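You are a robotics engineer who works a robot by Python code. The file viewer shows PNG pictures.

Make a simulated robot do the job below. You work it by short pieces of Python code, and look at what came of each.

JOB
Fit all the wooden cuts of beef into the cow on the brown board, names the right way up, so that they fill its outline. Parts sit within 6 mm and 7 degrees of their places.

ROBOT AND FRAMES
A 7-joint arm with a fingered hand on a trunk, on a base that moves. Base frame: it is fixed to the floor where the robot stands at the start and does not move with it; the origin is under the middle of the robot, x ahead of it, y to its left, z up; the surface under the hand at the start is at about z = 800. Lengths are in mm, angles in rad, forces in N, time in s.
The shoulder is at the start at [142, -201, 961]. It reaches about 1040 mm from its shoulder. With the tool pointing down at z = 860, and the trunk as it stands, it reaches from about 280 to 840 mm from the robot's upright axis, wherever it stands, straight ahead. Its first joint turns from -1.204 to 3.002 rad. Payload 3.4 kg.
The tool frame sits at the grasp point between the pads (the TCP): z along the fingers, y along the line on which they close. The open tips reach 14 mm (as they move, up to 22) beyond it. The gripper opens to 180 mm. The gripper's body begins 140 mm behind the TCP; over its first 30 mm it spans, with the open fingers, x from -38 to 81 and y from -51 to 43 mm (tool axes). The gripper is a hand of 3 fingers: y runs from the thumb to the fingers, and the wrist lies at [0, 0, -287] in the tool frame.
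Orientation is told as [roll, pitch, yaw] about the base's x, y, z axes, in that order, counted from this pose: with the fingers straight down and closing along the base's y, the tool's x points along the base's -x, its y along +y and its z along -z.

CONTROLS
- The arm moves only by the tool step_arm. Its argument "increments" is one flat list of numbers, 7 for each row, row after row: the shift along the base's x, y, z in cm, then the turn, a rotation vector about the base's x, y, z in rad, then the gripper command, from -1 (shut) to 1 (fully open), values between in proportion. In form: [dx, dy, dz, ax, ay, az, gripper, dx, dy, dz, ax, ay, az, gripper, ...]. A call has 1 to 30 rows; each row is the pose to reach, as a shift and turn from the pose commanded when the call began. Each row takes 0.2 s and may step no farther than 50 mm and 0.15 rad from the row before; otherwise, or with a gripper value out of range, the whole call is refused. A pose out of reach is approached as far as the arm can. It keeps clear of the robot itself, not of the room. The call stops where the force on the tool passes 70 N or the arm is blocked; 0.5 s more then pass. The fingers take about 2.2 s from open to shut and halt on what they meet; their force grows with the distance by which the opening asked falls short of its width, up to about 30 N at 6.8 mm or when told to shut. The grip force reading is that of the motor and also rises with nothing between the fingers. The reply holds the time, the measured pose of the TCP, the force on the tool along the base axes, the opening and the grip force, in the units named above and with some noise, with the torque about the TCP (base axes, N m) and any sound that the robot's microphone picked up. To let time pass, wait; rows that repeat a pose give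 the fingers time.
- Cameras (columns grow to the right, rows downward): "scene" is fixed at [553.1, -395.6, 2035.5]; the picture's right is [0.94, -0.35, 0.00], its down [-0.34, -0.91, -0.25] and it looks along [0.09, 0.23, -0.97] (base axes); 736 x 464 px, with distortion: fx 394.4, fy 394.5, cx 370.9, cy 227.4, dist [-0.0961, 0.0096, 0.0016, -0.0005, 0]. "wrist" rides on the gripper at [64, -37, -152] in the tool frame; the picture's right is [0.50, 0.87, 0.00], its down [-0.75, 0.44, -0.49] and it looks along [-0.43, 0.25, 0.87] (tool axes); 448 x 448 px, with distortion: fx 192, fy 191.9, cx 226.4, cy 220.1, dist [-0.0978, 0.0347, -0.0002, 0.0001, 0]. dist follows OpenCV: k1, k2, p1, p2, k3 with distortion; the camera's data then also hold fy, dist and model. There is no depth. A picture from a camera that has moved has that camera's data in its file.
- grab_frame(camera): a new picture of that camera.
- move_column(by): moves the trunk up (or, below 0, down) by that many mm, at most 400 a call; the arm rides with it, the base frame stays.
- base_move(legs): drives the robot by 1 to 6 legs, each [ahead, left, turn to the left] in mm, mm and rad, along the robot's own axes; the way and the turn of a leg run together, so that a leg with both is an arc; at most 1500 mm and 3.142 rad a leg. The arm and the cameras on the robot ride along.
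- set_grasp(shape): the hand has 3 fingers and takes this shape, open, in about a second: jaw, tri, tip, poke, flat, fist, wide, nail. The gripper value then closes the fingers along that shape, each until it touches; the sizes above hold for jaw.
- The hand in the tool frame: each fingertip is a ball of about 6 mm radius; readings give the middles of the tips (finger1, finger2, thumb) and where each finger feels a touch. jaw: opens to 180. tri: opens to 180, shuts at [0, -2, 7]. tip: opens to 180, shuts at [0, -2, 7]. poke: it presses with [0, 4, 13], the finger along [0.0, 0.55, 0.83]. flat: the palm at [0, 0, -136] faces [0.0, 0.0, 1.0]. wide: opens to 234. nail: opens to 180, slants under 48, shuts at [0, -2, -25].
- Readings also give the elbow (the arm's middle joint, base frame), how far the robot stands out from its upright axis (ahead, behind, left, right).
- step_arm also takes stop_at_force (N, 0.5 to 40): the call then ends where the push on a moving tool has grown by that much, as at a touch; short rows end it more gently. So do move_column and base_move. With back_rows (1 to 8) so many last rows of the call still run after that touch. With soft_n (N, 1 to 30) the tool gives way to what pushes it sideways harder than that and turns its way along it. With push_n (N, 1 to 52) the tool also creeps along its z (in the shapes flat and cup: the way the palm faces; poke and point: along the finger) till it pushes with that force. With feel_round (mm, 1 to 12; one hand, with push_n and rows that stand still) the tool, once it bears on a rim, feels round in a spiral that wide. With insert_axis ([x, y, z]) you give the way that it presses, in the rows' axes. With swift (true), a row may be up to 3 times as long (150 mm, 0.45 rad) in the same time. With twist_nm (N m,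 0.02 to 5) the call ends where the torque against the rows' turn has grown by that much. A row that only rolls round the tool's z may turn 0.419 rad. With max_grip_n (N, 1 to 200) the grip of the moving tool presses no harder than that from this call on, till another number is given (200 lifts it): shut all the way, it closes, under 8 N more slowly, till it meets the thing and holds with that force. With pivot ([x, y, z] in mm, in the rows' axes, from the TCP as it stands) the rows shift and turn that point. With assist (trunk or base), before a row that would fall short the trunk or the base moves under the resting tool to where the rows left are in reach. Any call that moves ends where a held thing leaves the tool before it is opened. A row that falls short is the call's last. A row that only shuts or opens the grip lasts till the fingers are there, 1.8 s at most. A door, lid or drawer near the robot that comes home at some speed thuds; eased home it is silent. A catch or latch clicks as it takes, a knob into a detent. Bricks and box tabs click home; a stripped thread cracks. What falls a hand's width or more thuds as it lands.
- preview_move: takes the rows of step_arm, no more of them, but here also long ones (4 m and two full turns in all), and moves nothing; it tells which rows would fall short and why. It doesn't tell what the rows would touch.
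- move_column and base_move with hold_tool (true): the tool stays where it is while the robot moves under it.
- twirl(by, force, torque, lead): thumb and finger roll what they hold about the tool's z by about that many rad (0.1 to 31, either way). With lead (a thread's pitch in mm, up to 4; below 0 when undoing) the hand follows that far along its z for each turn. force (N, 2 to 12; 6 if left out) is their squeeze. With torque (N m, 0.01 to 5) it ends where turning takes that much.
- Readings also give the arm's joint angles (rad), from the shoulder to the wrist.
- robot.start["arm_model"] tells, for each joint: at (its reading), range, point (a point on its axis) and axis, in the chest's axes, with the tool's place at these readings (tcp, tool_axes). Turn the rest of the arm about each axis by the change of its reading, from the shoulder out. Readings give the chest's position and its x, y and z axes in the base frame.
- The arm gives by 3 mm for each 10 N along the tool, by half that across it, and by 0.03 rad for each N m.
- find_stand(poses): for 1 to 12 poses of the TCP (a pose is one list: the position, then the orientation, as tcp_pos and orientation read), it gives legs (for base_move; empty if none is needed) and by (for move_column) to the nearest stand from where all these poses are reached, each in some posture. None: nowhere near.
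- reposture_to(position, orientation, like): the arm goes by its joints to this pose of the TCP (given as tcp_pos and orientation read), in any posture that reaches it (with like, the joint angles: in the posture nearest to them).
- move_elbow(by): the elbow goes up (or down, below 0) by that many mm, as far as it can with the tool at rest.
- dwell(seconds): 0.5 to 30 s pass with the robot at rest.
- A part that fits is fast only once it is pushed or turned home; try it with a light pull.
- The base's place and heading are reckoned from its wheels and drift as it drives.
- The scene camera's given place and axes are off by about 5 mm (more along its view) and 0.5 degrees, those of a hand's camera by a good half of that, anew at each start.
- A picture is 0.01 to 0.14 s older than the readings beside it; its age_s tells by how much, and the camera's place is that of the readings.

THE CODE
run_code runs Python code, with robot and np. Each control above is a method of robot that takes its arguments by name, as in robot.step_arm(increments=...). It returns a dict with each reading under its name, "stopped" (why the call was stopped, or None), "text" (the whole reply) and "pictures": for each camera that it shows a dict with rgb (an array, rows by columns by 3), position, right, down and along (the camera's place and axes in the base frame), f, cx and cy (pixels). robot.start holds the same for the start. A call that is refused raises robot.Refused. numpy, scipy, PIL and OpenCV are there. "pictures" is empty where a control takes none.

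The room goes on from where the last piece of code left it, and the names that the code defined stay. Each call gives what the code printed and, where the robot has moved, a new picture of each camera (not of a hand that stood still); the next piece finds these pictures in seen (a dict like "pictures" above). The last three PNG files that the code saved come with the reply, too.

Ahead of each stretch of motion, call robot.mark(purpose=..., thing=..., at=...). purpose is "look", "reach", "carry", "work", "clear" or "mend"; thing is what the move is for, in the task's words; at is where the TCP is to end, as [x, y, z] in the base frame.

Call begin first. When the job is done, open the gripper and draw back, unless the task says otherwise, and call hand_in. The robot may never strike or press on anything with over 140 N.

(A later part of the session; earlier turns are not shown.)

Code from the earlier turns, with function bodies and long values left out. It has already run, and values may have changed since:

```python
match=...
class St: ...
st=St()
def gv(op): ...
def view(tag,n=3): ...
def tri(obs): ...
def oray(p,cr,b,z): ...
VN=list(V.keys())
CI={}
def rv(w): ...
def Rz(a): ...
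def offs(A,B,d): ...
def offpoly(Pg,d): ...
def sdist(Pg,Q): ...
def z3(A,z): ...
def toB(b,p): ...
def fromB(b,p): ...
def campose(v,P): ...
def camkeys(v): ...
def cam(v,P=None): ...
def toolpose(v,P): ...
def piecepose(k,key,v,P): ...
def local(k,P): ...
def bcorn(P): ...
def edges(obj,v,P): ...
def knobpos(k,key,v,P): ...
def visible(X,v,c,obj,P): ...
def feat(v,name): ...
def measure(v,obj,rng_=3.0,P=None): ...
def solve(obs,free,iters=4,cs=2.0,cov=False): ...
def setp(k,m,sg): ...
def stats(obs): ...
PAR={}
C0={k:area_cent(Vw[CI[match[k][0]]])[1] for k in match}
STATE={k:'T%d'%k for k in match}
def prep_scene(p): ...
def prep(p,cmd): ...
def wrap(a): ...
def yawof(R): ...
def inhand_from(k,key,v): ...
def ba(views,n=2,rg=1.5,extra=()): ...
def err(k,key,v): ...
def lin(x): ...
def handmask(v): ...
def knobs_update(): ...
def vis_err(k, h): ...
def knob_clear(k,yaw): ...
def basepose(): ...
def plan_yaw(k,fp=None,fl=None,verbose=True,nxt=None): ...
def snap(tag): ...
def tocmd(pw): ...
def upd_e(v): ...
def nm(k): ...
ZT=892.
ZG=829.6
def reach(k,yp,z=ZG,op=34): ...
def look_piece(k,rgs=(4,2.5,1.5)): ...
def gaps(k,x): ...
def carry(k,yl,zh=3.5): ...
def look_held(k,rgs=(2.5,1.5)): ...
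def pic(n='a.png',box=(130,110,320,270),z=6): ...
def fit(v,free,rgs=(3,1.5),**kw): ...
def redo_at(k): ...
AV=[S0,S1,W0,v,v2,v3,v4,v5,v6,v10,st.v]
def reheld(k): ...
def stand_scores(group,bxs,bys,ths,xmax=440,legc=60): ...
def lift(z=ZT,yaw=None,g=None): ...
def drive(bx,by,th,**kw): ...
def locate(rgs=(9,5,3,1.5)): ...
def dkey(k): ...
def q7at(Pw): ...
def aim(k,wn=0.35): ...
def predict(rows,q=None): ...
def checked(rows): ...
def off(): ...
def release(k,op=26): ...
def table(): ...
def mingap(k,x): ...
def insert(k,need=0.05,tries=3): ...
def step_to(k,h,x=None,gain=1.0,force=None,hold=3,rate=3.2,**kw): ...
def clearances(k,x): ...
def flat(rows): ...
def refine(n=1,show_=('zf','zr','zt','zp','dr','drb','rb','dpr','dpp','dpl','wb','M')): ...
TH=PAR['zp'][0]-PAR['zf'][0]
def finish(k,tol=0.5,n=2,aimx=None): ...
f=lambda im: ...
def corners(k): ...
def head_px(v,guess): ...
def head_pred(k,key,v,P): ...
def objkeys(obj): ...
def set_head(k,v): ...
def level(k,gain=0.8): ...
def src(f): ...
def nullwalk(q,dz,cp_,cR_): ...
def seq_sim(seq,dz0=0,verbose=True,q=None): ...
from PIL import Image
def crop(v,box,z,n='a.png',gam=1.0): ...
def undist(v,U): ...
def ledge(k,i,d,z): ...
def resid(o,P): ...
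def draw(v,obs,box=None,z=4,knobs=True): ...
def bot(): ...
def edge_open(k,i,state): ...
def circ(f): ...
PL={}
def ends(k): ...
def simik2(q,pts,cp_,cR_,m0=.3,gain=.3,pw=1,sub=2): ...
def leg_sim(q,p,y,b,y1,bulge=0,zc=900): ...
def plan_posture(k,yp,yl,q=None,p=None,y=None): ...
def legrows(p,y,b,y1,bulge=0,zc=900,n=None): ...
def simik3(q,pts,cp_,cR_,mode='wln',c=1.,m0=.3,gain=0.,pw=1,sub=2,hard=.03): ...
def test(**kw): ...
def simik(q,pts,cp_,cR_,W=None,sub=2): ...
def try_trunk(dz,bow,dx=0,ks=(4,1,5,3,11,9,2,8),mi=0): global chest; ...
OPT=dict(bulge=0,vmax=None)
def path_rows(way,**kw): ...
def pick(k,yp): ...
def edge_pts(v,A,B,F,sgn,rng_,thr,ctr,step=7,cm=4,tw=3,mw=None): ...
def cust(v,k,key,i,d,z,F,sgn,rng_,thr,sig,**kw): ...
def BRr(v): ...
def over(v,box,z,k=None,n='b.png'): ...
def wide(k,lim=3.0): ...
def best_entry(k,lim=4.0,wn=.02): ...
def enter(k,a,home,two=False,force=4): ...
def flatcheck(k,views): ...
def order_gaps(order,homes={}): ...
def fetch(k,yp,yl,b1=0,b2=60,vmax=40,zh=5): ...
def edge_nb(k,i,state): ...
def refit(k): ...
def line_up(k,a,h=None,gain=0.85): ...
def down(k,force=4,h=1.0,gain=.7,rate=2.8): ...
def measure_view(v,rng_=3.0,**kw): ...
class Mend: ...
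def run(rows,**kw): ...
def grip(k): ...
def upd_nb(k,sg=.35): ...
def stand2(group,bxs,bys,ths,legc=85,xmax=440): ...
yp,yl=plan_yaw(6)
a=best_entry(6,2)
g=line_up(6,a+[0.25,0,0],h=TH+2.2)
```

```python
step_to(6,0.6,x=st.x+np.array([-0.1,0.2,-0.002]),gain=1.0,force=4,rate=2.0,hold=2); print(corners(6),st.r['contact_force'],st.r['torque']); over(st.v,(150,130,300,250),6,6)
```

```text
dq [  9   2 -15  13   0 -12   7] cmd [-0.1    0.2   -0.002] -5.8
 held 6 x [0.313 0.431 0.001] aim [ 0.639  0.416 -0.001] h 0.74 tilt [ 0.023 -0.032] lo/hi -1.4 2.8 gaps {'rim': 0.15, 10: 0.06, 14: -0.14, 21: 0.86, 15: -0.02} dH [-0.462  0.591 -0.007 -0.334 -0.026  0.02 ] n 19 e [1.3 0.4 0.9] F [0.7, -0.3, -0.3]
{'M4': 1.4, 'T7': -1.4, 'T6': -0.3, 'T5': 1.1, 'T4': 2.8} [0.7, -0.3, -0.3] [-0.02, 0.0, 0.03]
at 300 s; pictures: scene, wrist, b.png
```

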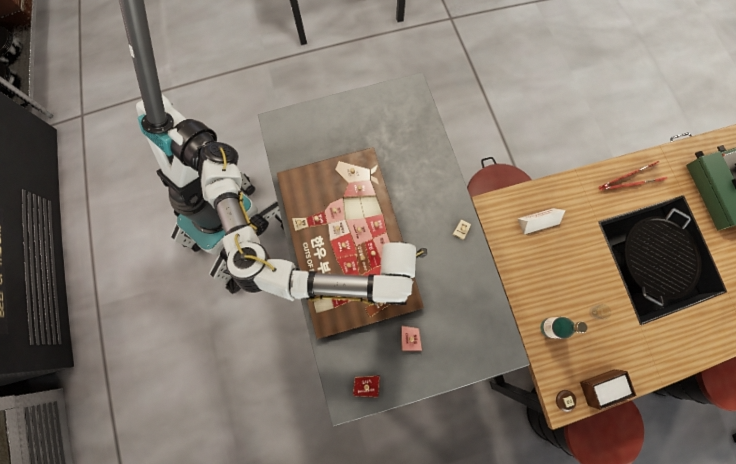

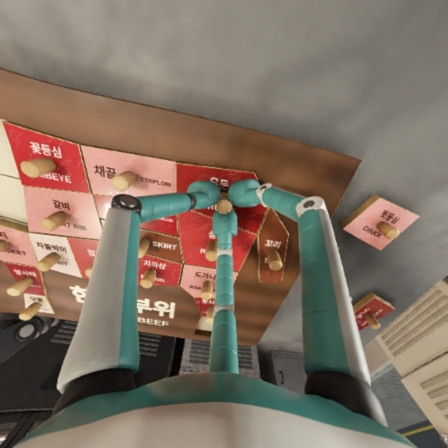

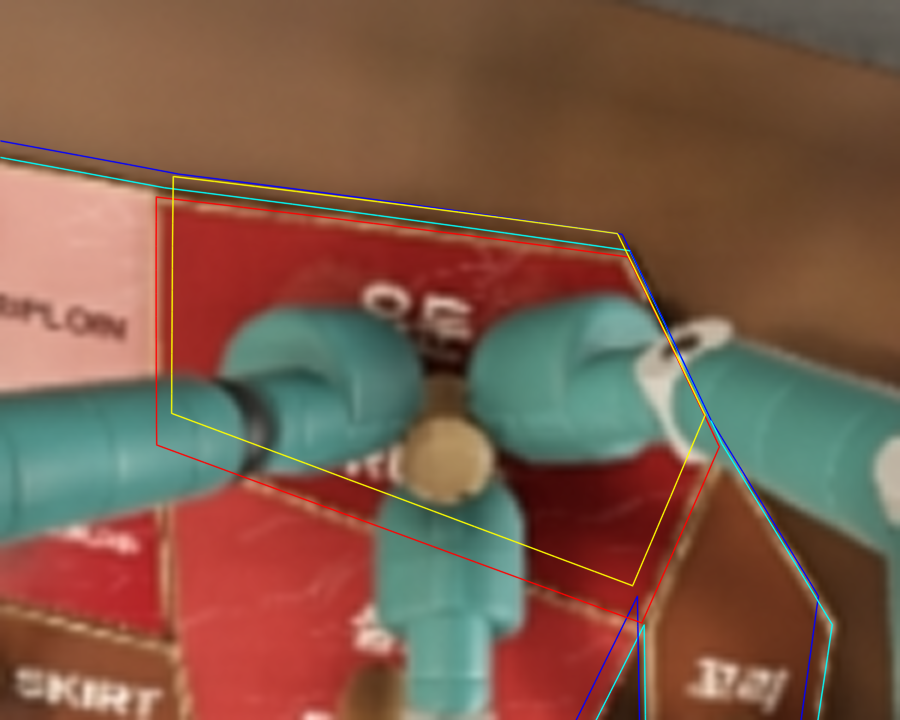

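```python
v=release(6); AV.append(st.v); pic('b.png',z=4); table()
robot.mark(purpose='clear',thing=nm(6),at=[float(st.p[0]),float(st.p[1]),ZT]); OPT.update(bulge=0,vmax=None); lift(g=gv(34))
T=PAR['T16']; robot.mark(purpose='reach',thing=nm(16),at=[float(T[0]),float(T[1]),ZG])
drive(95,120,10); v=locate(); AV.append(v); b=PAR[st.B]; print(toB(b,np.r_[basepose()[:2],0]),np.degrees(basepose()[2]+b[2])); Image.fromarray(np.array(draw(v,st.ob,(0,0,448,448),2))).save('a.png')
for k in (16,20,13):
    yp,yl=plan_yaw(k); PL[k]=(k,yp,yl); plan_posture(k,yp,yl)
```

```text
placed 6 [0.323 0.473 0.006] gaps {'rim': 0.05, 10: 0.31, 14: 0.77, 21: 0.71, 15: 1.19} nb {'P10': [0.107, 0.332, 0.004], 'P14': [-0.827, 0.249, 0.004], 'P21': [0.073, 0.289, 0.001], 'P15': [-0.359, -0.603, -0.009]} (183, 0.28) e [1.4 0.3 1.4] t 300.7
{1: [0.312, 0.855, -0.007], 2: [0.119, -0.374, 0.009], 3: [-0.191, 0.226, 0.002], 4: [-0.252, 1.016, -0.006], 5: [0.724, -0.281, -0.002], 6: [0.323, 0.473, 0.006], 7: [-1.593, 0.331, -0.003], 8: [-1.23, -0.169, -0.006], 9: [-0.61, 0.021, -0.0], 10: [0.142, -0.021, 0.007], 11: [-0.61, 1.283, 0.002], 12: [-0.271, 0.838, 0.008], 14: [0.055, -0.353, 0.001], 17: [-0.385, 0.094, -0.005], 18: [-0.036, 0.38, 0.001], 19: [0.005, 1.287, 0.009], 21: [0.501, 0.081, -0.005], 15: [0.93, -0.371, 0.009]}
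leg [ -29. -195.] -0.348
None [101.6, 127.7, 0.184] [473.2, -626.9, 891.2] [-0.002, -0.003, 2.429] 303.9 [-0.4, -0.2, 0.2]
drift [-7.4092 -0.0293 -0.004 ] {'rimtop': (3, 0.07), 'rimbot': (2, 0.08), 'bout': (11, 0.08), 'piece': (13, 0.09)} [-0.0003 -0.0001 -0.     -0.0066 -0.0202  0.274 ]
[ 95.1169 129.6869   0.    ] 10.31042465870672
piece 16 chuck yaw now 2.43 pick 2.23 place 2.44 vis 0.29 clear 21.5 q7 -0.96 -0.02 margins [0.51 0.42] [0. 0.]
   16 pick  [ 0.83  2.03 -0.59  1.36 -1.14  1.54 -0.92] end 0.47 j6 path 0.25 j6 elbow [ 297. -402. 1119.] minz 1110 step 0.13
   16 place [ 0.05  2.33  0.41  1.9  -0.92  1.31 -0.15] end 0.24 j2 path 0.13 j2 elbow [ 442. -291. 1214.] minz 1124 step 0.12
piece 20 shoulder yaw now 2.43 pick 2.37 place 0.96 vis 0.29 clear 17.0 q7 -1.34 1.58 margins [0.32 0.45] [0.1 0. ]
   20 pick  [ 1.39  2.26 -1.11  1.45 -1.21  1.59 -1.33] end 0.31 j2 path 0.25 j6 elbow [ 155. -391. 1102.] minz 1102 step 0.18
   20 place [ 0.18  2.37  0.33  2.06 -0.87  1.25  1.4 ] end 0.20 j2 path 0.03 j2 elbow [ 410. -288. 1236.] minz 1106 step 0.22
piece 13 hind foot yaw now 2.43 pick 3.26 place 2.44 vis 0.33 clear 22.7 q7 -1.66 -0.67 margins [0.21 0.24] [0.2 0.2]
   13 pick  [-0.53  2.43  0.5   0.79 -0.81  1.5  -1.7 ] end 0.14 j2 path 0.05 j2 elbow [ 570. -236. 1123.] minz 1110 step 0.17
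   13 place [ 1.64  2.34 -0.9   2.24 -1.13  1.73 -0.67] end 0.23 j2 path 0.03 j6 elbow [ 100. -379. 1070.] minz 1038 step 0.46
at 304 s; pictures: scene, wrist, b.png, a.png
```

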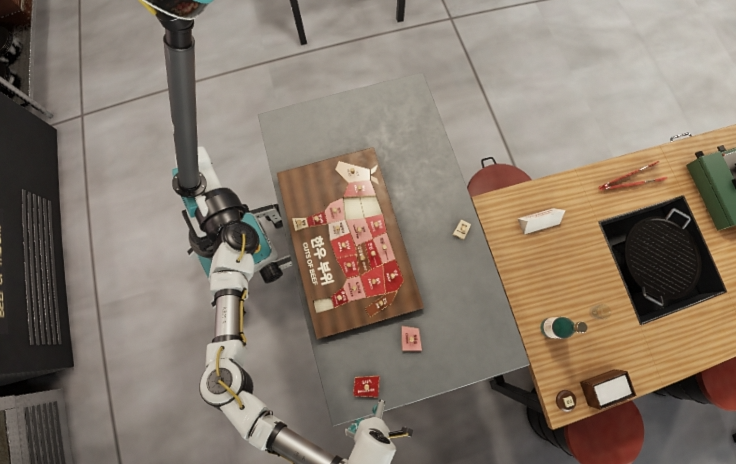

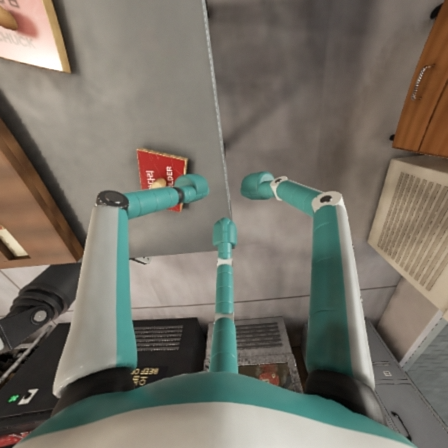

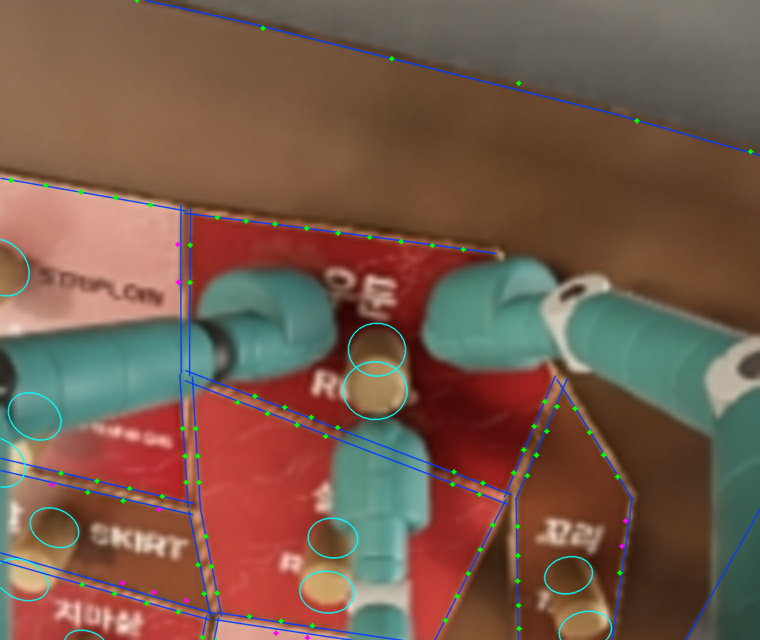

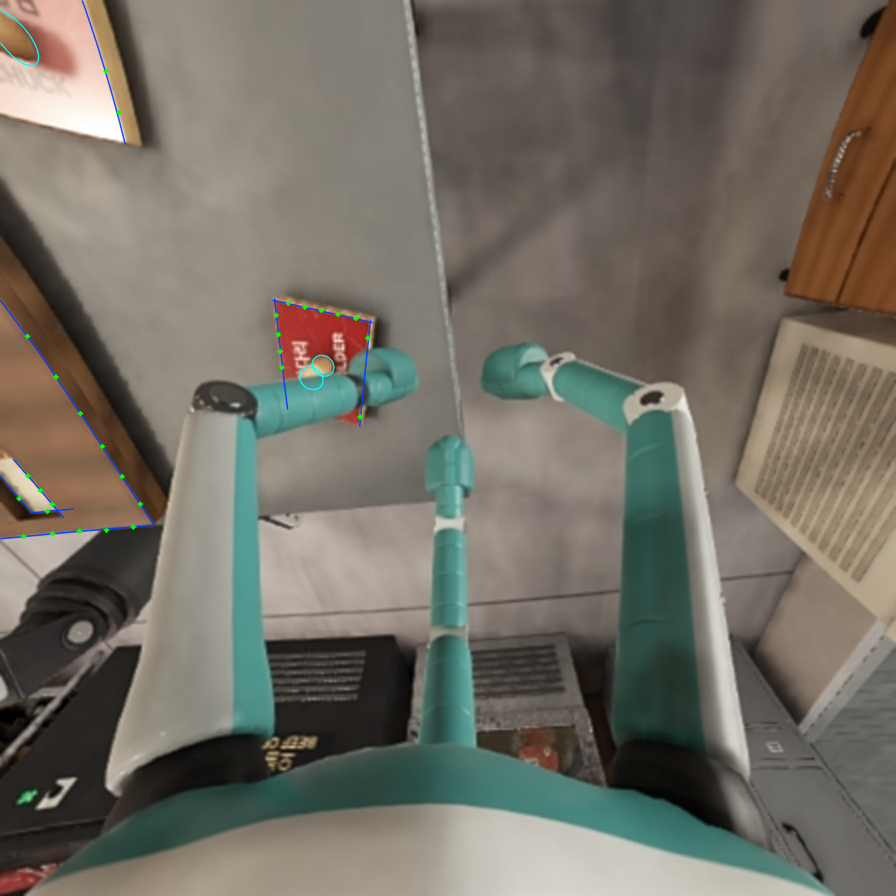

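```python
_,yp,yl=PL[16]; fetch(16,yp,yl,b2=0,vmax=44,zh=6); print(st.r['opening'],st.r['grip_force'])
if STATE[16][0]=='H': upd_nb(16); a=best_entry(16,4,wn=.01); print(a,gaps(16,a))
```

```text
pred q [ 0.87  2.01 -0.59  1.36 -1.18  1.57 -0.91] margin 0.44 j6 elbow [ 296. -406. 1110.] min z 1110.0 rows 10
 at 16 off [ 0.16 -0.17] z 828.4 moved [ 1.13  -0.571  0.004] n 17 e [ 1.5  0.  -0.9] {'rimtop': (1, 0.18), 'bout': (12, 0.42), 'piece': (55, 0.22)} F [-0.1, -1.2, -0.3]
 grip 16 op 9.0 6.0 knob [1.42 3.1 ] H [ -0.082   2.56   -2.452 -19.847   0.004   0.001] turned -0.008 n 18 F [-0.8, 0.5, 0.6]
 fingers (array([-1.4,  3.2]), 11.4, array([ 97., 144., 119.])) [0.935, 1.963, -0.586, 1.354, -1.239, 1.613, -0.899]
  pred q [ 0.06  2.34  0.42  1.88 -0.89  1.33 -0.17] margin 0.23 j2 elbow [ 440. -289. 1219.] min z 1098.0 rows 17
 held 16 x [-0.837 -0.052 -0.018] aim [-0.571  0.732  0.003] h 18.37 tilt [-0.004  0.007] lo/hi 18.1 18.7 gaps {'rim': 0.85, 1: 1.5, 2: 1.28, 12: -0.78} dH [-0.054  0.556 -0.021  0.055  0.005 -0.001] n 13 e [ 1.4 -0.4 -1.3] F [0.6, 0.1, -0.9]
{'M1': 18.4, 'M2': 18.7, 'T2': 18.3, 'T1': 18.1} (array([-1.4,  3.2]), 11.4, array([ 97., 144., 119.])) [0.087, 2.356, 0.379, 1.888, -0.874, 1.311, -0.194] {'rimtop': (9, 0.26), 'rimbot': (3, 0.06), 'rimwall': (2, 0.26), 'bout': (30, 0.48), 'piece': (160, 0.31), 'head': (8, 0.2)}
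10.2 5.5
nb {'P1': [0.138, 0.056, 0.004], 'P2': [0.386, 0.015, -0.002], 'P12': [0.183, 0.198, -0.007]} [-0.7638 -0.0186 -0.0184]
[-3.676   1.5787  0.0097] {'rim': 3.85, 1: 1.17, 2: 1.36, 12: 1.22}
at 312 s; pictures: scene, wrist, b.png, a.png
```

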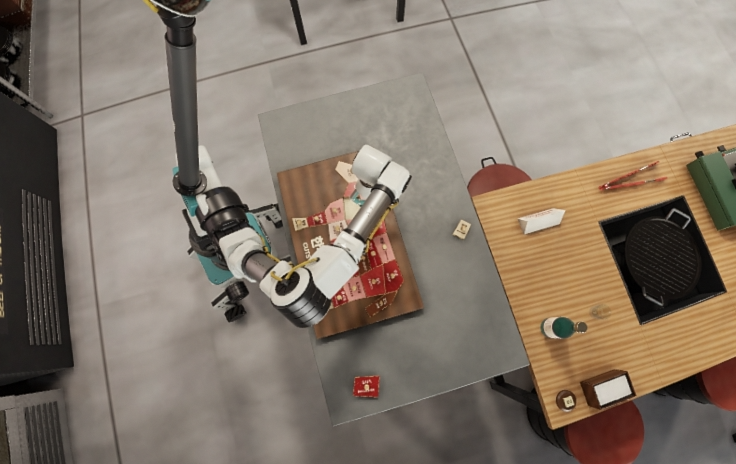

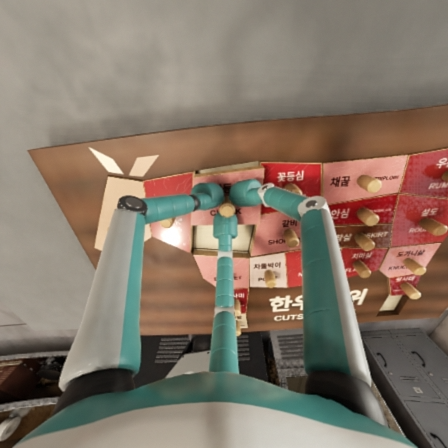

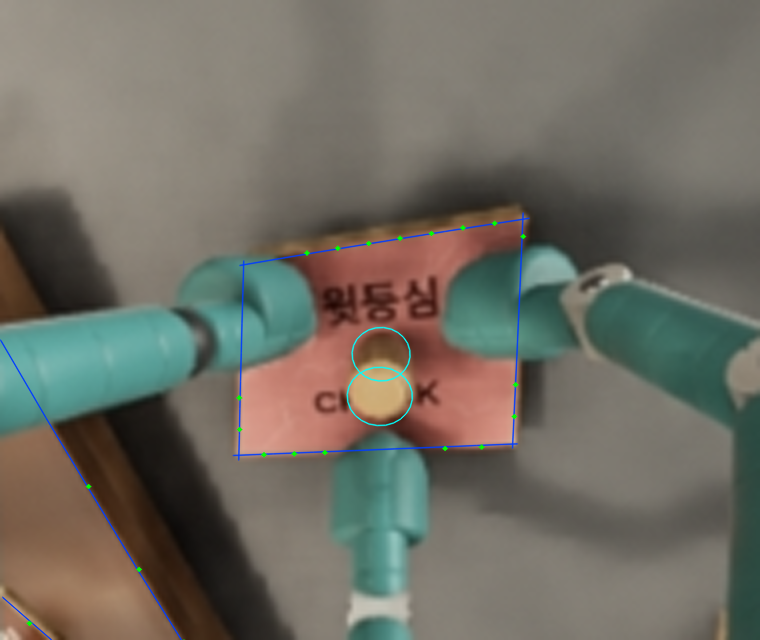

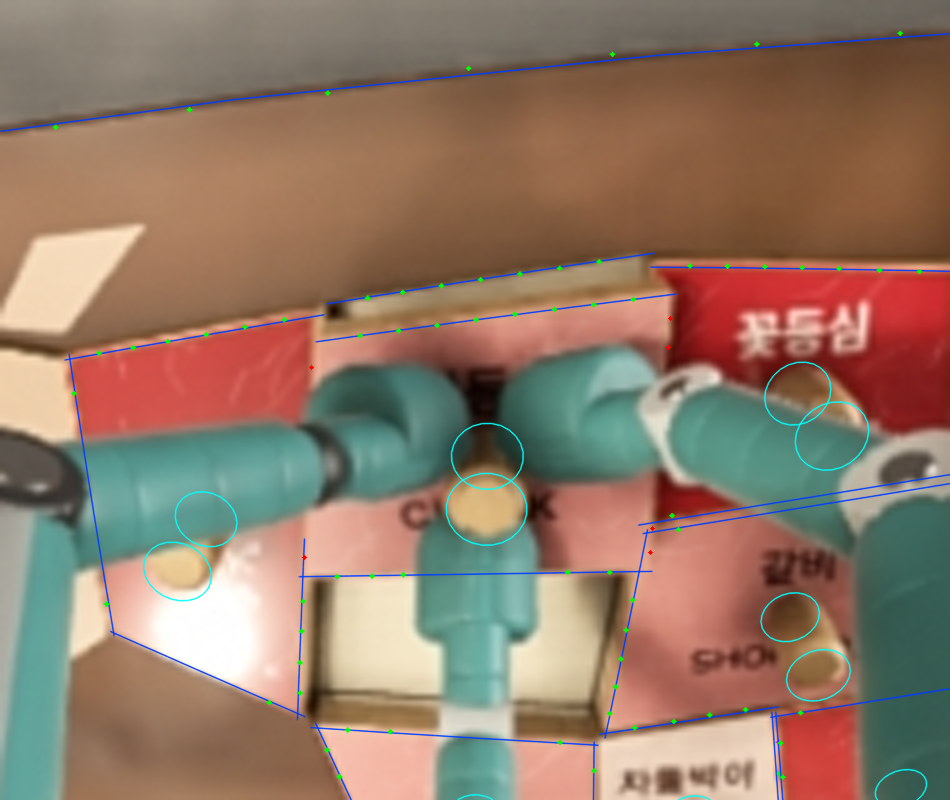

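```python
g=line_up(16,a,h=TH+1.8); print(g)
if g>0.15:
    ok=down(16); print(ok)
    if ok:
        st.aim=np.array([0.5,0.5,0.]); step_to(16,0.6,gain=1.0,hold=2)
pic('b.png',z=4)
```

```text
dq [ -5  -2   5  11  -6  -5 -14] cmd [-2.437  1.38   0.024] -4.3
 held 16 x [-3.651  2.054  0.007] aim [-3.676  1.579  0.01 ] h 14.93 tilt [-0.003  0.01 ] lo/hi 14.6 15.3 gaps {'rim': 3.93, 1: 0.75, 2: 1.9, 12: 1.61} dH [-0.091  0.58  -0.022  0.034  0.005 -0.004] n 13 e [ 0.9  0.4 -0.5] F [0.5, -0.4, 0.7]
0.7873723415489486
  dq [-12  -5  -9  19 -15 -28  13] cmd [ 0.024 -0.321  0.002] -13.9
 held 16 x [-5.18   2.799  0.006] aim [-3.676  1.579  0.01 ] h 1.81 tilt [0.006 0.012] lo/hi 1.2 2.4 gaps {1: 0.5, 2: 2.24, 12: 2.11} dH [ 0.202  0.442 -0.023 -0.35  -0.    -0.011] n 17 e [-0.5  1.2  0.7] F [0.4, -0.9, 0.1]
{'M1': 2.4, 'M2': 2.0, 'T2': 1.2, 'T1': 1.7}
True
  dq [-12   2  -1 -16  -2   0 -13] cmd [ 5.68  -2.299 -0.006] -1.2
 held 16 x [ 0.237  1.087 -0.007] aim [0.5 0.5 0. ] h -0.67 tilt [0.017 0.013] lo/hi -1.7 0.4 gaps {'rim': 0.09, 1: 0.57, 2: 2.3, 12: 0.78} dH [ 0.59   0.478 -0.035 -0.507 -0.009 -0.017] n 18 e [-0.4  1.6 -0.4] F [0.4, -0.9, -1.0]
at 316 s; pictures: scene, wrist, b.png
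```

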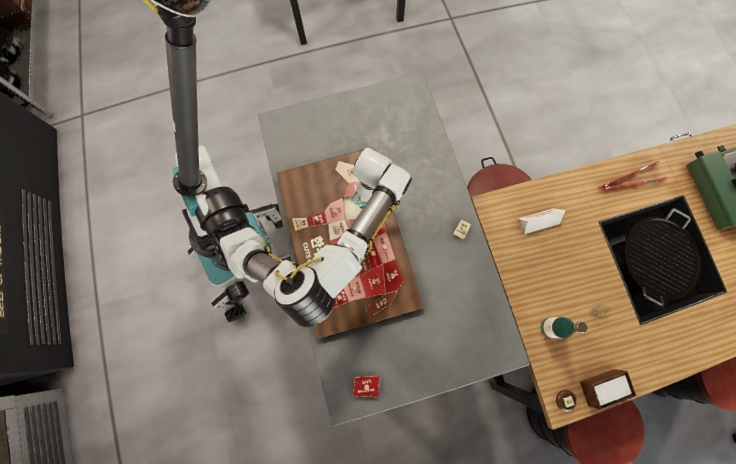

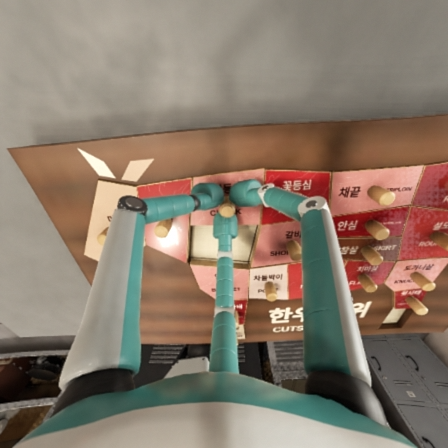

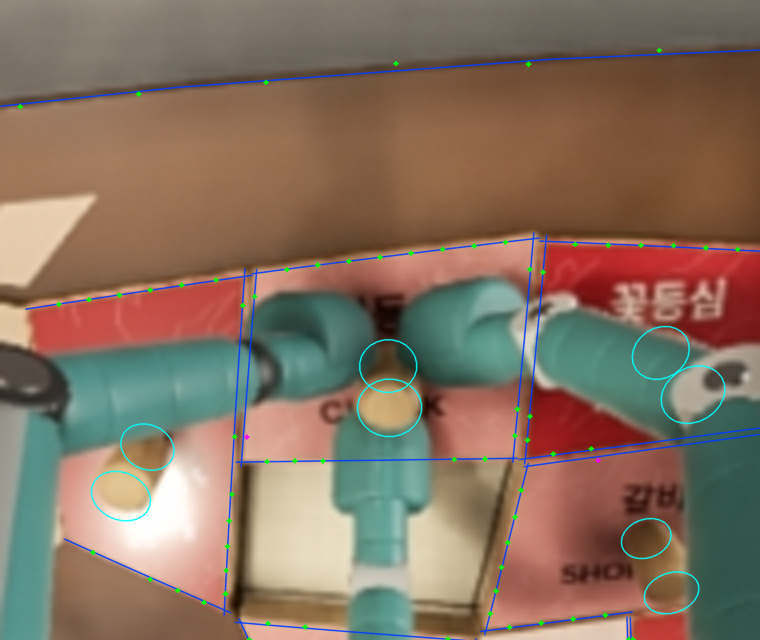

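```python
v=release(16); AV.append(st.v); table(); a=best_entry(20,3); print(a,gaps(20,a))
yp,yl=plan_yaw(20); plan_posture(20,yp,yl); fetch(20,yp,yl,b2=0,vmax=44,zh=6); print(st.r['opening'],st.r['grip_force'])
if STATE[20][0]=='H': upd_nb(20); a=best_entry(20,3,wn=.01); print(a,gaps(20,a))
```

```text
placed 16 [ 0.638  1.069 -0.   ] gaps {'rim': -0.13, 1: 0.76, 2: 2.51, 12: 0.99} nb {'P1': [0.048, 0.232, -0.001], 'P2': [-0.319, 0.068, -0.006], 'P12': [0.229, -0.115, 0.004]} (174, 0.34) e [0.1 1.6 0.3] t 317.1
{1: [0.497, 1.144, -0.004], 2: [0.186, -0.291, 0.002], 3: [-0.191, 0.226, 0.002], 4: [-0.252, 1.016, -0.006], 5: [0.724, -0.281, -0.002], 6: [0.323, 0.473, 0.006], 7: [-1.593, 0.331, -0.003], 8: [-1.23, -0.169, -0.006], 9: [-0.61, 0.021, -0.0], 10: [0.142, -0.021, 0.007], 11: [-0.61, 1.283, 0.002], 12: [0.141, 0.921, 0.005], 14: [0.055, -0.353, 0.001], 16: [0.638, 1.069, -0.0], 17: [-0.385, 0.094, -0.005], 18: [-0.036, 0.38, 0.001], 19: [0.005, 1.287, 0.009], 21: [0.501, 0.081, -0.005], 15: [0.93, -0.371, 0.009]}
[ 0.1622  0.1736 -0.0096] {'rim': 0.9, 1: 1.83, 2: 1.02, 8: 2.03, 12: 1.08, 16: 0.96, 18: 1.27}
piece 20 shoulder yaw now 2.48 pick 2.37 place 0.96 vis 0.29 clear 12.5 q7 -1.35 1.58 margins [0.32 0.46] [0.1 0. ]
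   20 pick  [ 1.45  2.24 -1.12  1.44 -1.26  1.63 -1.33] end 0.33 j2 path 0.05 j6 elbow [ 156. -393. 1088.] minz 1050 step 0.38
   20 place [ 0.19  2.36  0.32  2.07 -0.87  1.25  1.39] end 0.21 j2 path 0.04 j2 elbow [ 409. -288. 1234.] minz 1092 step 0.22
  pred q [ 1.46  2.24 -1.12  1.44 -1.26  1.63 -1.34] margin 0.33 j2 elbow [ 155. -393. 1087.] min z 1052.0 rows 18
 at 20 off [-0.28  0.03] z 828.9 moved [ 0.432 -0.046 -0.   ] n 19 e [ 0.8  1.5 -0.4] {'rimtop': (2, 0.15), 'rimbot': (4, 0.15), 'rimwall': (5, 0.34), 'bout': (5, 0.05), 'piece': (23, 0.12)} F [-0.5, 0.0, 0.4]
 grip 20 op 11.4 8.3 knob [-1.58 -0.92] H [ -1.704  -2.598  -0.956 -19.485   0.003   0.004] turned 0.005 n 19 F [0.1, 0.7, 0.3]
 fingers (array([ 1.6, -0.7]), 10.9, array([138., 115., 106.])) [1.47, 2.231, -1.114, 1.442, -1.272, 1.642, -1.321]
  pred q [ 0.22  2.4   0.31  2.05 -0.82  1.25  1.38] margin 0.17 j2 elbow [ 401. -281. 1247.] min z 1087.0 rows 20
 held 20 x [-0.794 -1.808  0.011] aim [ 0.093  0.184 -0.007] h 20.40 tilt [-0.006 -0.009] lo/hi 20.0 20.8 gaps {'rim': 2.54, 1: 3.9, 2: -0.91, 8: 1.04, 12: 1.15, 16: 1.92, 18: 0.52} dH [-0.25  -0.389  0.015 -0.215 -0.013 -0.007] n 14 e [-0.4 -0.2  1.5] F [0.4, 0.1, 0.2]
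{'L1': 20.0, 'L2': 20.2, 'M2': 20.8, 'M1': 20.5} (array([ 2.2, -1.5]), 10.2, array([144., 107., 109.])) [0.218, 2.365, 0.33, 2.058, -0.846, 1.278, 1.389] {'bout': (23, 0.21), 'piece': (180, 0.29), 'head': (6, 0.81)}
11.4 8.0
nb {'P1': [0.205, -0.016, 0.001], 'P2': [0.062, -0.127, 0.006], 'P8': [0.275, 0.095, 0.004], 'P12': [-0.131, 0.146, 0.001], 'P16': [0.035, 0.482, 0.001], 'P18': [-0.216, -0.176, -0.003]} [-0.8763 -1.7454  0.012 ]
[ 0.0748  0.1609 -0.0107] {'rim': 0.87, 1: 1.81, 2: 0.96, 8: 1.56, 12: 1.03, 16: 0.94, 18: 1.5}
at 327 s; pictures: scene, wrist, b.png, a.png
```

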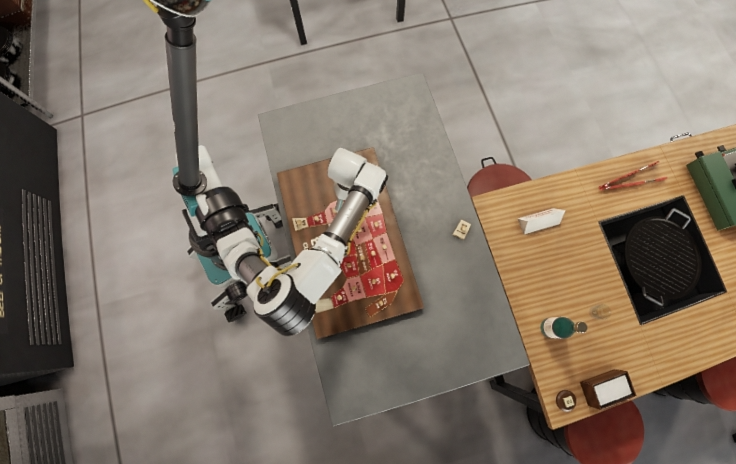

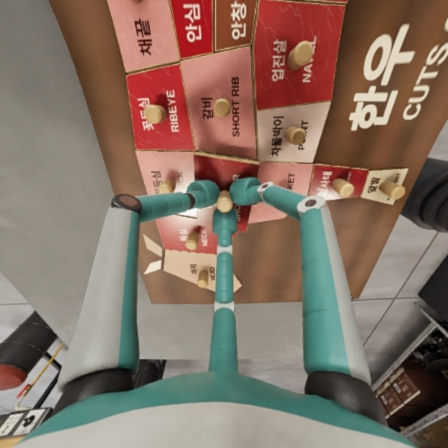

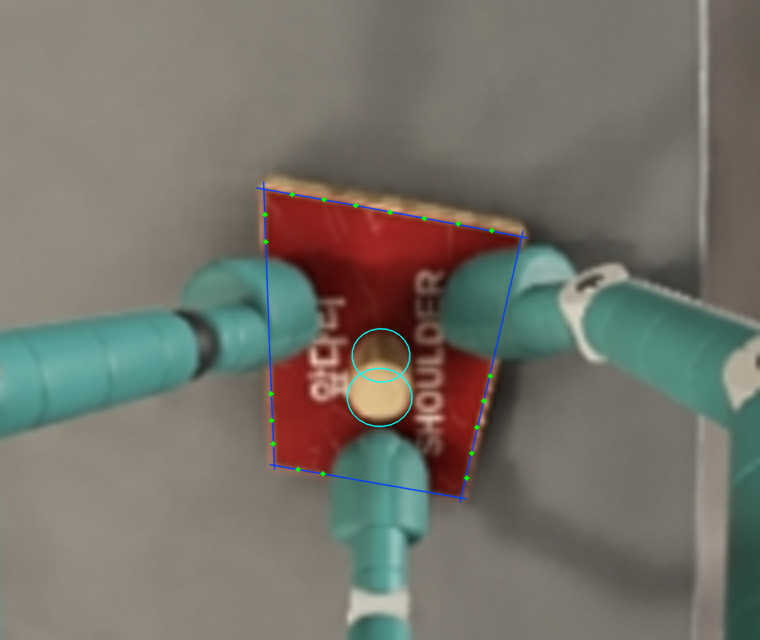

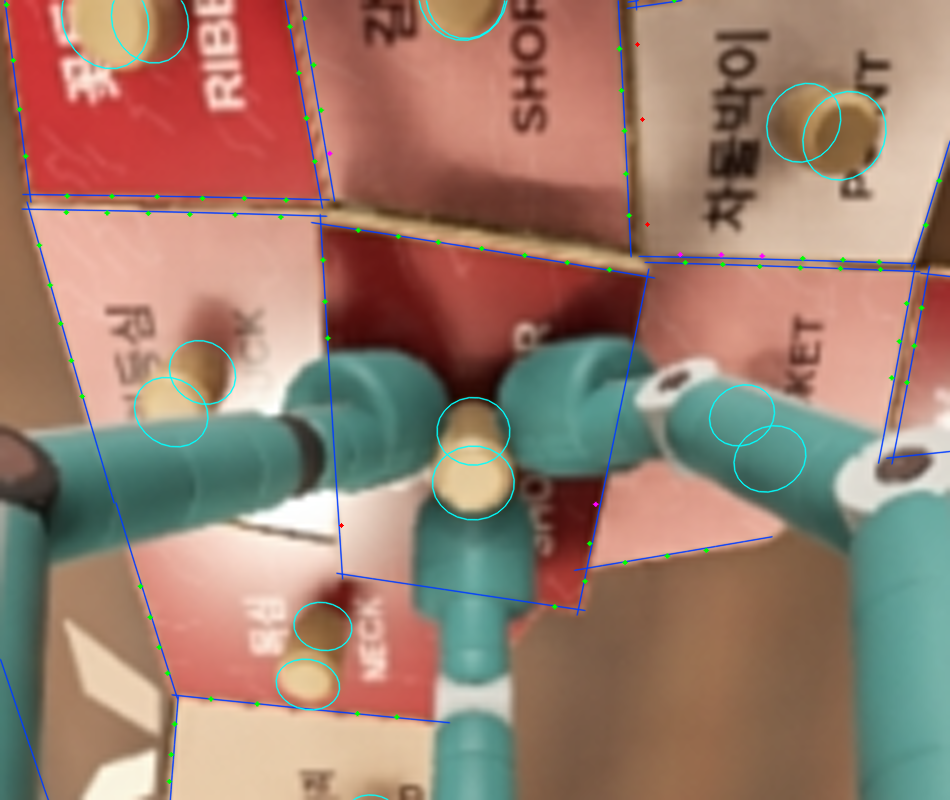

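```python
g=line_up(20,a+[-0.15,0.1,0.003],h=TH+1.8); print(g)
if g>0.15: ok=down(20,h=0.7); print(ok)
pic('b.png',z=4)
```

```text
dq [-16   9  -5   5  -2 -23  23] cmd [ 0.634  1.736 -0.017] -6.4
 held 20 x [ 0.015  0.91  -0.005] aim [-0.075  0.261 -0.008] h 13.04 tilt [-0.006 -0.01 ] lo/hi 12.6 13.5 gaps {'rim': 0.21, 1: 1.29, 2: 1.84, 8: 1.52, 12: 1.29, 16: 1.29, 18: 1.98} dH [-0.216 -0.41   0.016 -0.228 -0.015 -0.008] n 15 e [-0.2  0.8  0.6] F [-0.6, -0.5, -1.4]
0.2759004505204025
  dq [-15  -9  -2  19 -26 -25  24] cmd [-0.105 -0.43  -0.002] -12.3
 held 20 x [-0.301  0.182 -0.022] aim [-0.075  0.261 -0.008] h 1.17 tilt [-0.014 -0.006] lo/hi 0.4 1.9 gaps {'rim': 0.83, 1: 1.55, 2: 0.54, 8: 0.82, 12: 1.9, 16: 0.94, 18: 1.61} dH [-0.173 -0.638  0.005 -0.048 -0.013  0.003] n 18 e [-0.6  0.6  0.9] F [0.2, 0.3, -0.5]
{'L1': 0.4, 'L2': 1.3, 'M2': 1.9, 'M1': 0.9}
True
at 330 s; pictures: scene, wrist, b.png
```

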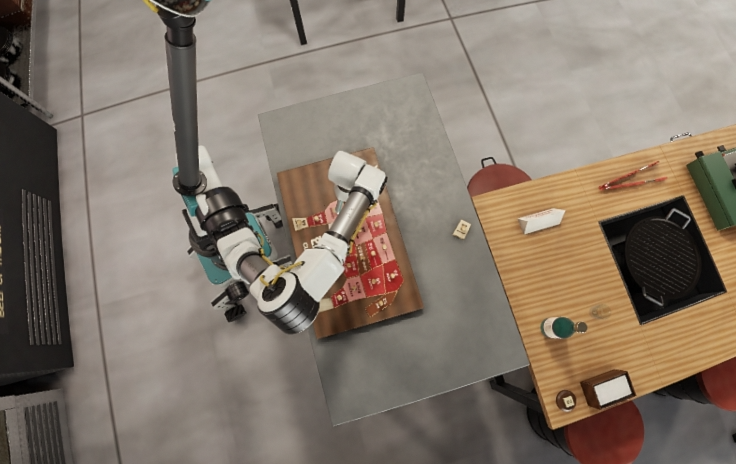

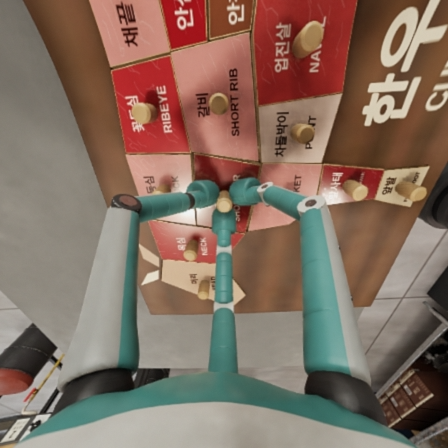

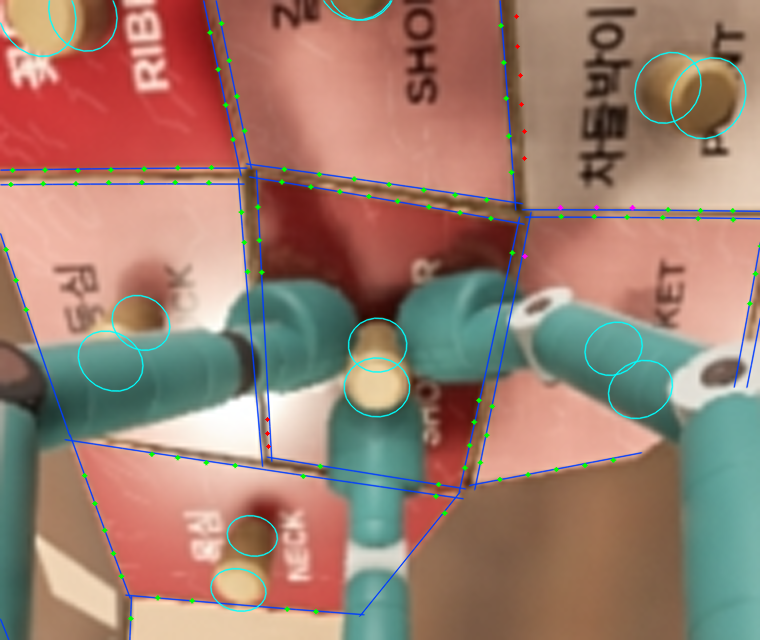

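```python
v=release(20); AV.append(st.v); table(); print(local(13,PAR).round(1),[VN[i] for i in CI[match[13][0]]])
yp,yl=plan_yaw(13); plan_posture(13,yp,yl); fetch(13,yp,yl,b2=40,vmax=38,zh=6); print(st.r['opening'],st.r['grip_force'])
if STATE[13][0]=='H': refit(13); a=best_entry(13,3,wn=.01); print(a,gaps(13,a)); over(st.v,(165,120,285,240),7,13,'c.png')
```

```text
placed 20 [-0.179 -0.175 -0.02 ] gaps {'rim': 1.09, 1: 2.1, 2: 0.46, 8: 1.33, 12: 1.77, 16: 0.94, 18: 1.16} nb {'P1': [0.007, 0.29, 0.002], 'P2': [0.064, -0.139, -0.003], 'P8': [-0.176, -0.015, -0.002], 'P12': [0.012, -0.08, -0.003], 'P16': [-0.032, -0.136, -0.002], 'P18': [0.014, 0.094, -0.001]} (194, 0.2) e [-0.5  0.2  0.7] t 331.2
{1: [0.709, 1.418, -0.0], 2: [0.311, -0.556, 0.005], 3: [-0.191, 0.226, 0.002], 4: [-0.252, 1.016, -0.006], 5: [0.724, -0.281, -0.002], 6: [0.323, 0.473, 0.006], 7: [-1.593, 0.331, -0.003], 8: [-1.131, -0.089, -0.004], 9: [-0.61, 0.021, -0.0], 10: [0.142, -0.021, 0.007], 11: [-0.61, 1.283, 0.002], 12: [0.022, 0.987, 0.003], 14: [0.055, -0.353, 0.001], 16: [0.641, 1.415, -0.001], 17: [-0.385, 0.094, -0.005], 18: [-0.238, 0.298, -0.003], 19: [0.005, 1.287, 0.009], 20: [-0.179, -0.175, -0.02], 21: [0.501, 0.081, -0.005], 15: [0.93, -0.371, 0.009]}
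[[-25.7  23. ]
 [-28.5 -16.4]
 [ 27.4 -20.4]
 [ 29.9  15.4]] ['G4', 'G3', 'G2', 'G1']
piece 13 hind foot yaw now 0.93 pick 0.46 place -0.35 vis 0.36 clear 10.4 q7 1.13 2.1 margins [0.22 0.23] [0.2 0.2]
   13 pick  [-0.55  2.41  0.57  0.79 -0.88  1.52  1.11] end 0.16 j2 path 0.08 j2 elbow [ 573. -238. 1116.] minz 1116 step 0.26
   13 place [ 1.64  2.34 -0.92  2.24 -1.14  1.73  2.11] end 0.22 j2 path 0.03 j6 elbow [ 102. -375. 1070.] minz 1040 step 0.55
  pred q [-0.53  2.42  0.51  0.8  -0.83  1.5   1.09] margin 0.14 j2 elbow [ 572. -234. 1121.] min z 1121.0 rows 13
 at 13 off [-0.47 -0.98] z 828.4 moved [ 0.562 -0.093  0.005] n 0 e [ 0.5  1.1 -0.5] {'head': (31, 0.17)} F [-0.4, 0.3, 0.4]
 grip 13 op 11.3 8.0 knob [ 0.61 -1.42] H [  0.46   -1.931   0.343 -20.29    0.004  -0.001] turned -0.008 n 0 F [-0.3, 0.5, 0.1]
 fingers (array([-0.1, -0.9]), 10.4, array([125., 110., 124.])) [-0.489, 2.45, 0.384, 0.826, -0.733, 1.468, 1.066]
  pred q [ 1.59  2.36 -0.86  2.22 -1.09  1.74  2.08] margin 0.20 j2 elbow [ 100. -370. 1085.] min z 1083.0 rows 20
 held 13 x [-0.355 -2.159  0.008] aim [ 0.372 -0.036  0.   ] h 18.27 tilt [0.005 0.015] lo/hi 17.8 18.8 gaps {'rim': -1.89, 5: 1.7} dH [-0.632 -0.719  0.008 -0.14  -0.002  0.014] n 0 e [-0.2 -0.4 -0.5] F [0.6, -0.8, -0.7]
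{'G4': 18.8, 'G3': 18.6, 'G2': 17.8, 'G1': 17.9} (array([-0.3, -1. ]), 10.3, array([112., 121., 127.])) [1.525, 2.403, -0.853, 2.218, -1.072, 1.669, 2.056] {'rimtop': (2, 0.15), 'bout': (23, 0.11), 'piece': (103, 0.34), 'head': (27, 0.27)}
11.0 7.4
[-0.3543 -2.1627  0.0083] 18.26925772855975 {'rim': -1.89, 5: 1.69}
[0.0051 0.0144 0.0083] {'G4': 18.8, 'G3': 18.6, 'G2': 17.8, 'G1': 17.9} [-0.632 -0.719  0.008 -0.139 -0.002  0.014]
head [] [-0.1  0.1]
head [0 0 0 0 0 0 0 0 0 0 0 0 0 0] [-0.5 -0.4 -0.4 -0.5 -0.2 -0.1 -0.5 -0.3 -0.1  0.2  0.2  0.3  0.3  0.3]
head [1 1 1 1 1 1] [ 0.1  0.3  0.1 -0.  -0.1  0.1]
head [2 2 2 2] [-0.  -0.1 -0.1 -0.2]
head [3] [0.4]
[ 0.3656 -0.0396  0.0002] {'rim': 0.48, 5: 1.23}
at 341 s; pictures: scene, wrist, b.png, a.png, c.png
```

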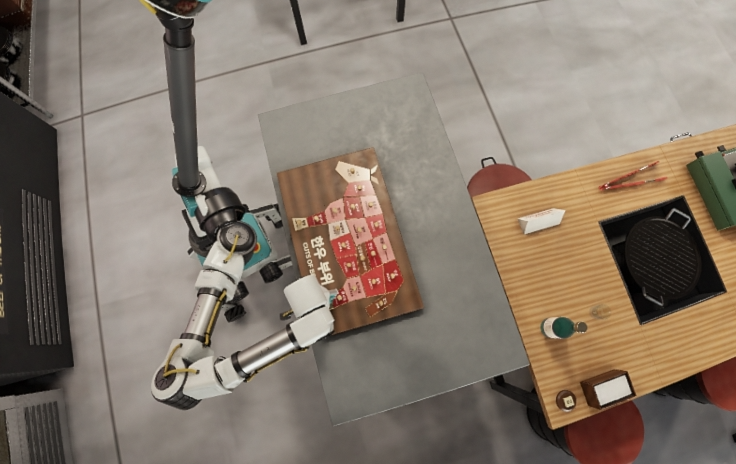

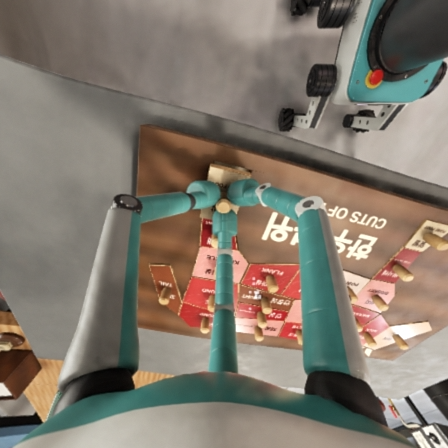

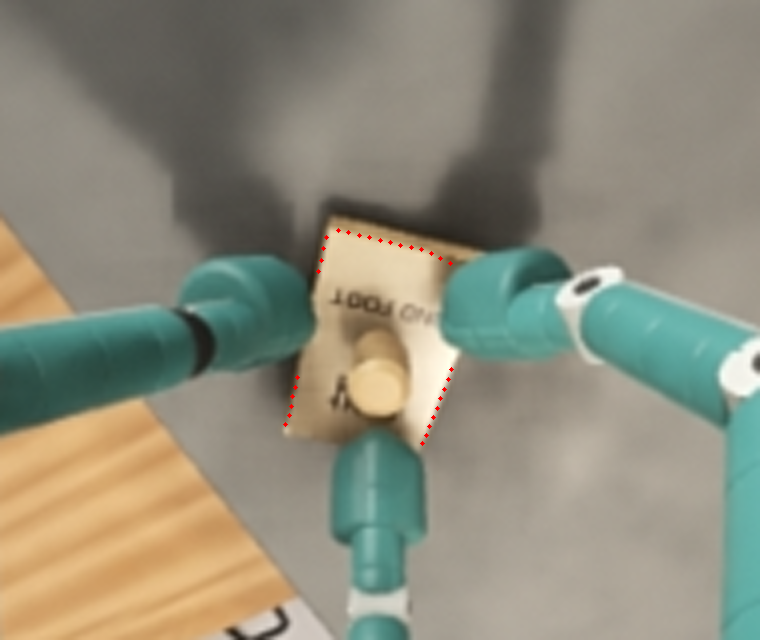

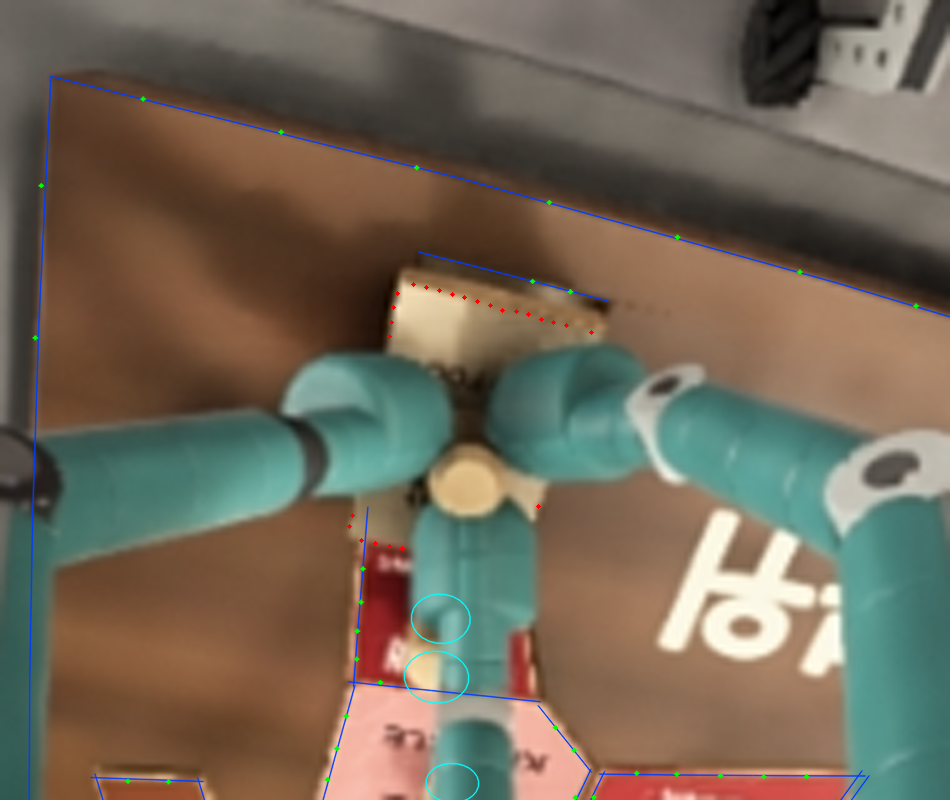

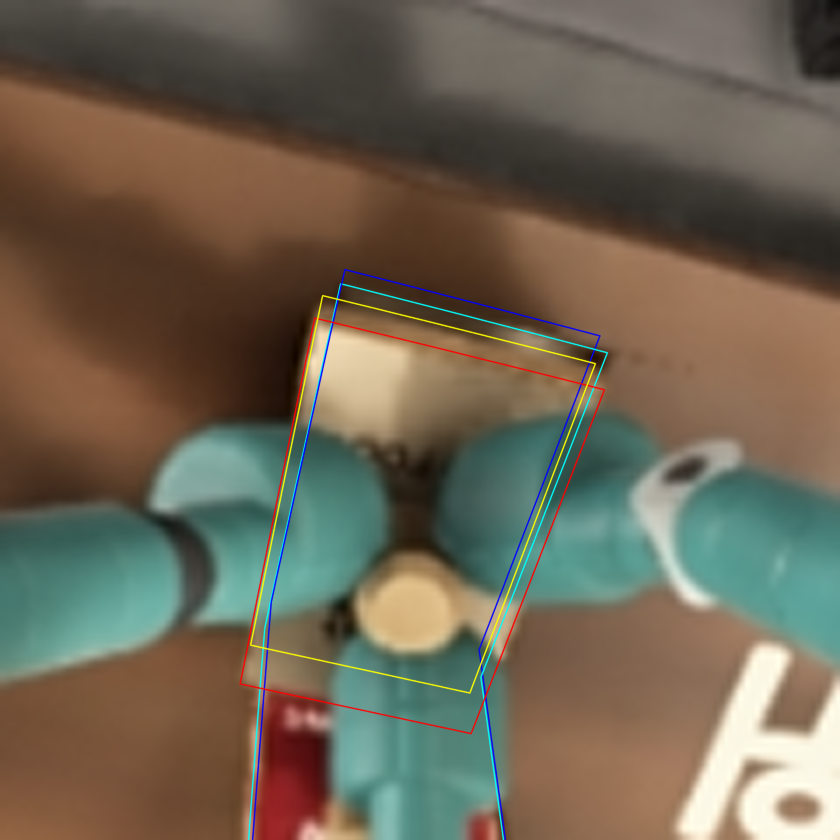

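```python
upd_nb(13); g=line_up(13,np.array([0.55,-0.03,0.]),h=TH+1.2); print(g,corners(13)); over(st.v,(165,120,285,240),7,13)
```

```text
nb {'P5': [-0.298, 0.133, -0.001]} [-0.3604 -2.1064  0.0081]
  dq [ -5  -5  -7   7  -5 -13  17] cmd [ 0.849  1.74  -0.007] -4.8
 held 13 x [ 1.214  0.104 -0.005] aim [ 0.55 -0.03  0.  ] h 13.78 tilt [-0.004  0.011] lo/hi 13.4 14.2 gaps {'rim': 0.09, 5: 0.08} dH [-0.611 -0.869  0.004 -0.011 -0.01   0.008] n 0 e [ 0.6  0.2 -0.3] F [0.2, 0.5, -0.5]
0.12890441372882053 {'G4': 14.0, 'G3': 14.2, 'G2': 13.5, 'G1': 13.4}
at 342 s; pictures: scene, wrist, b.png
```

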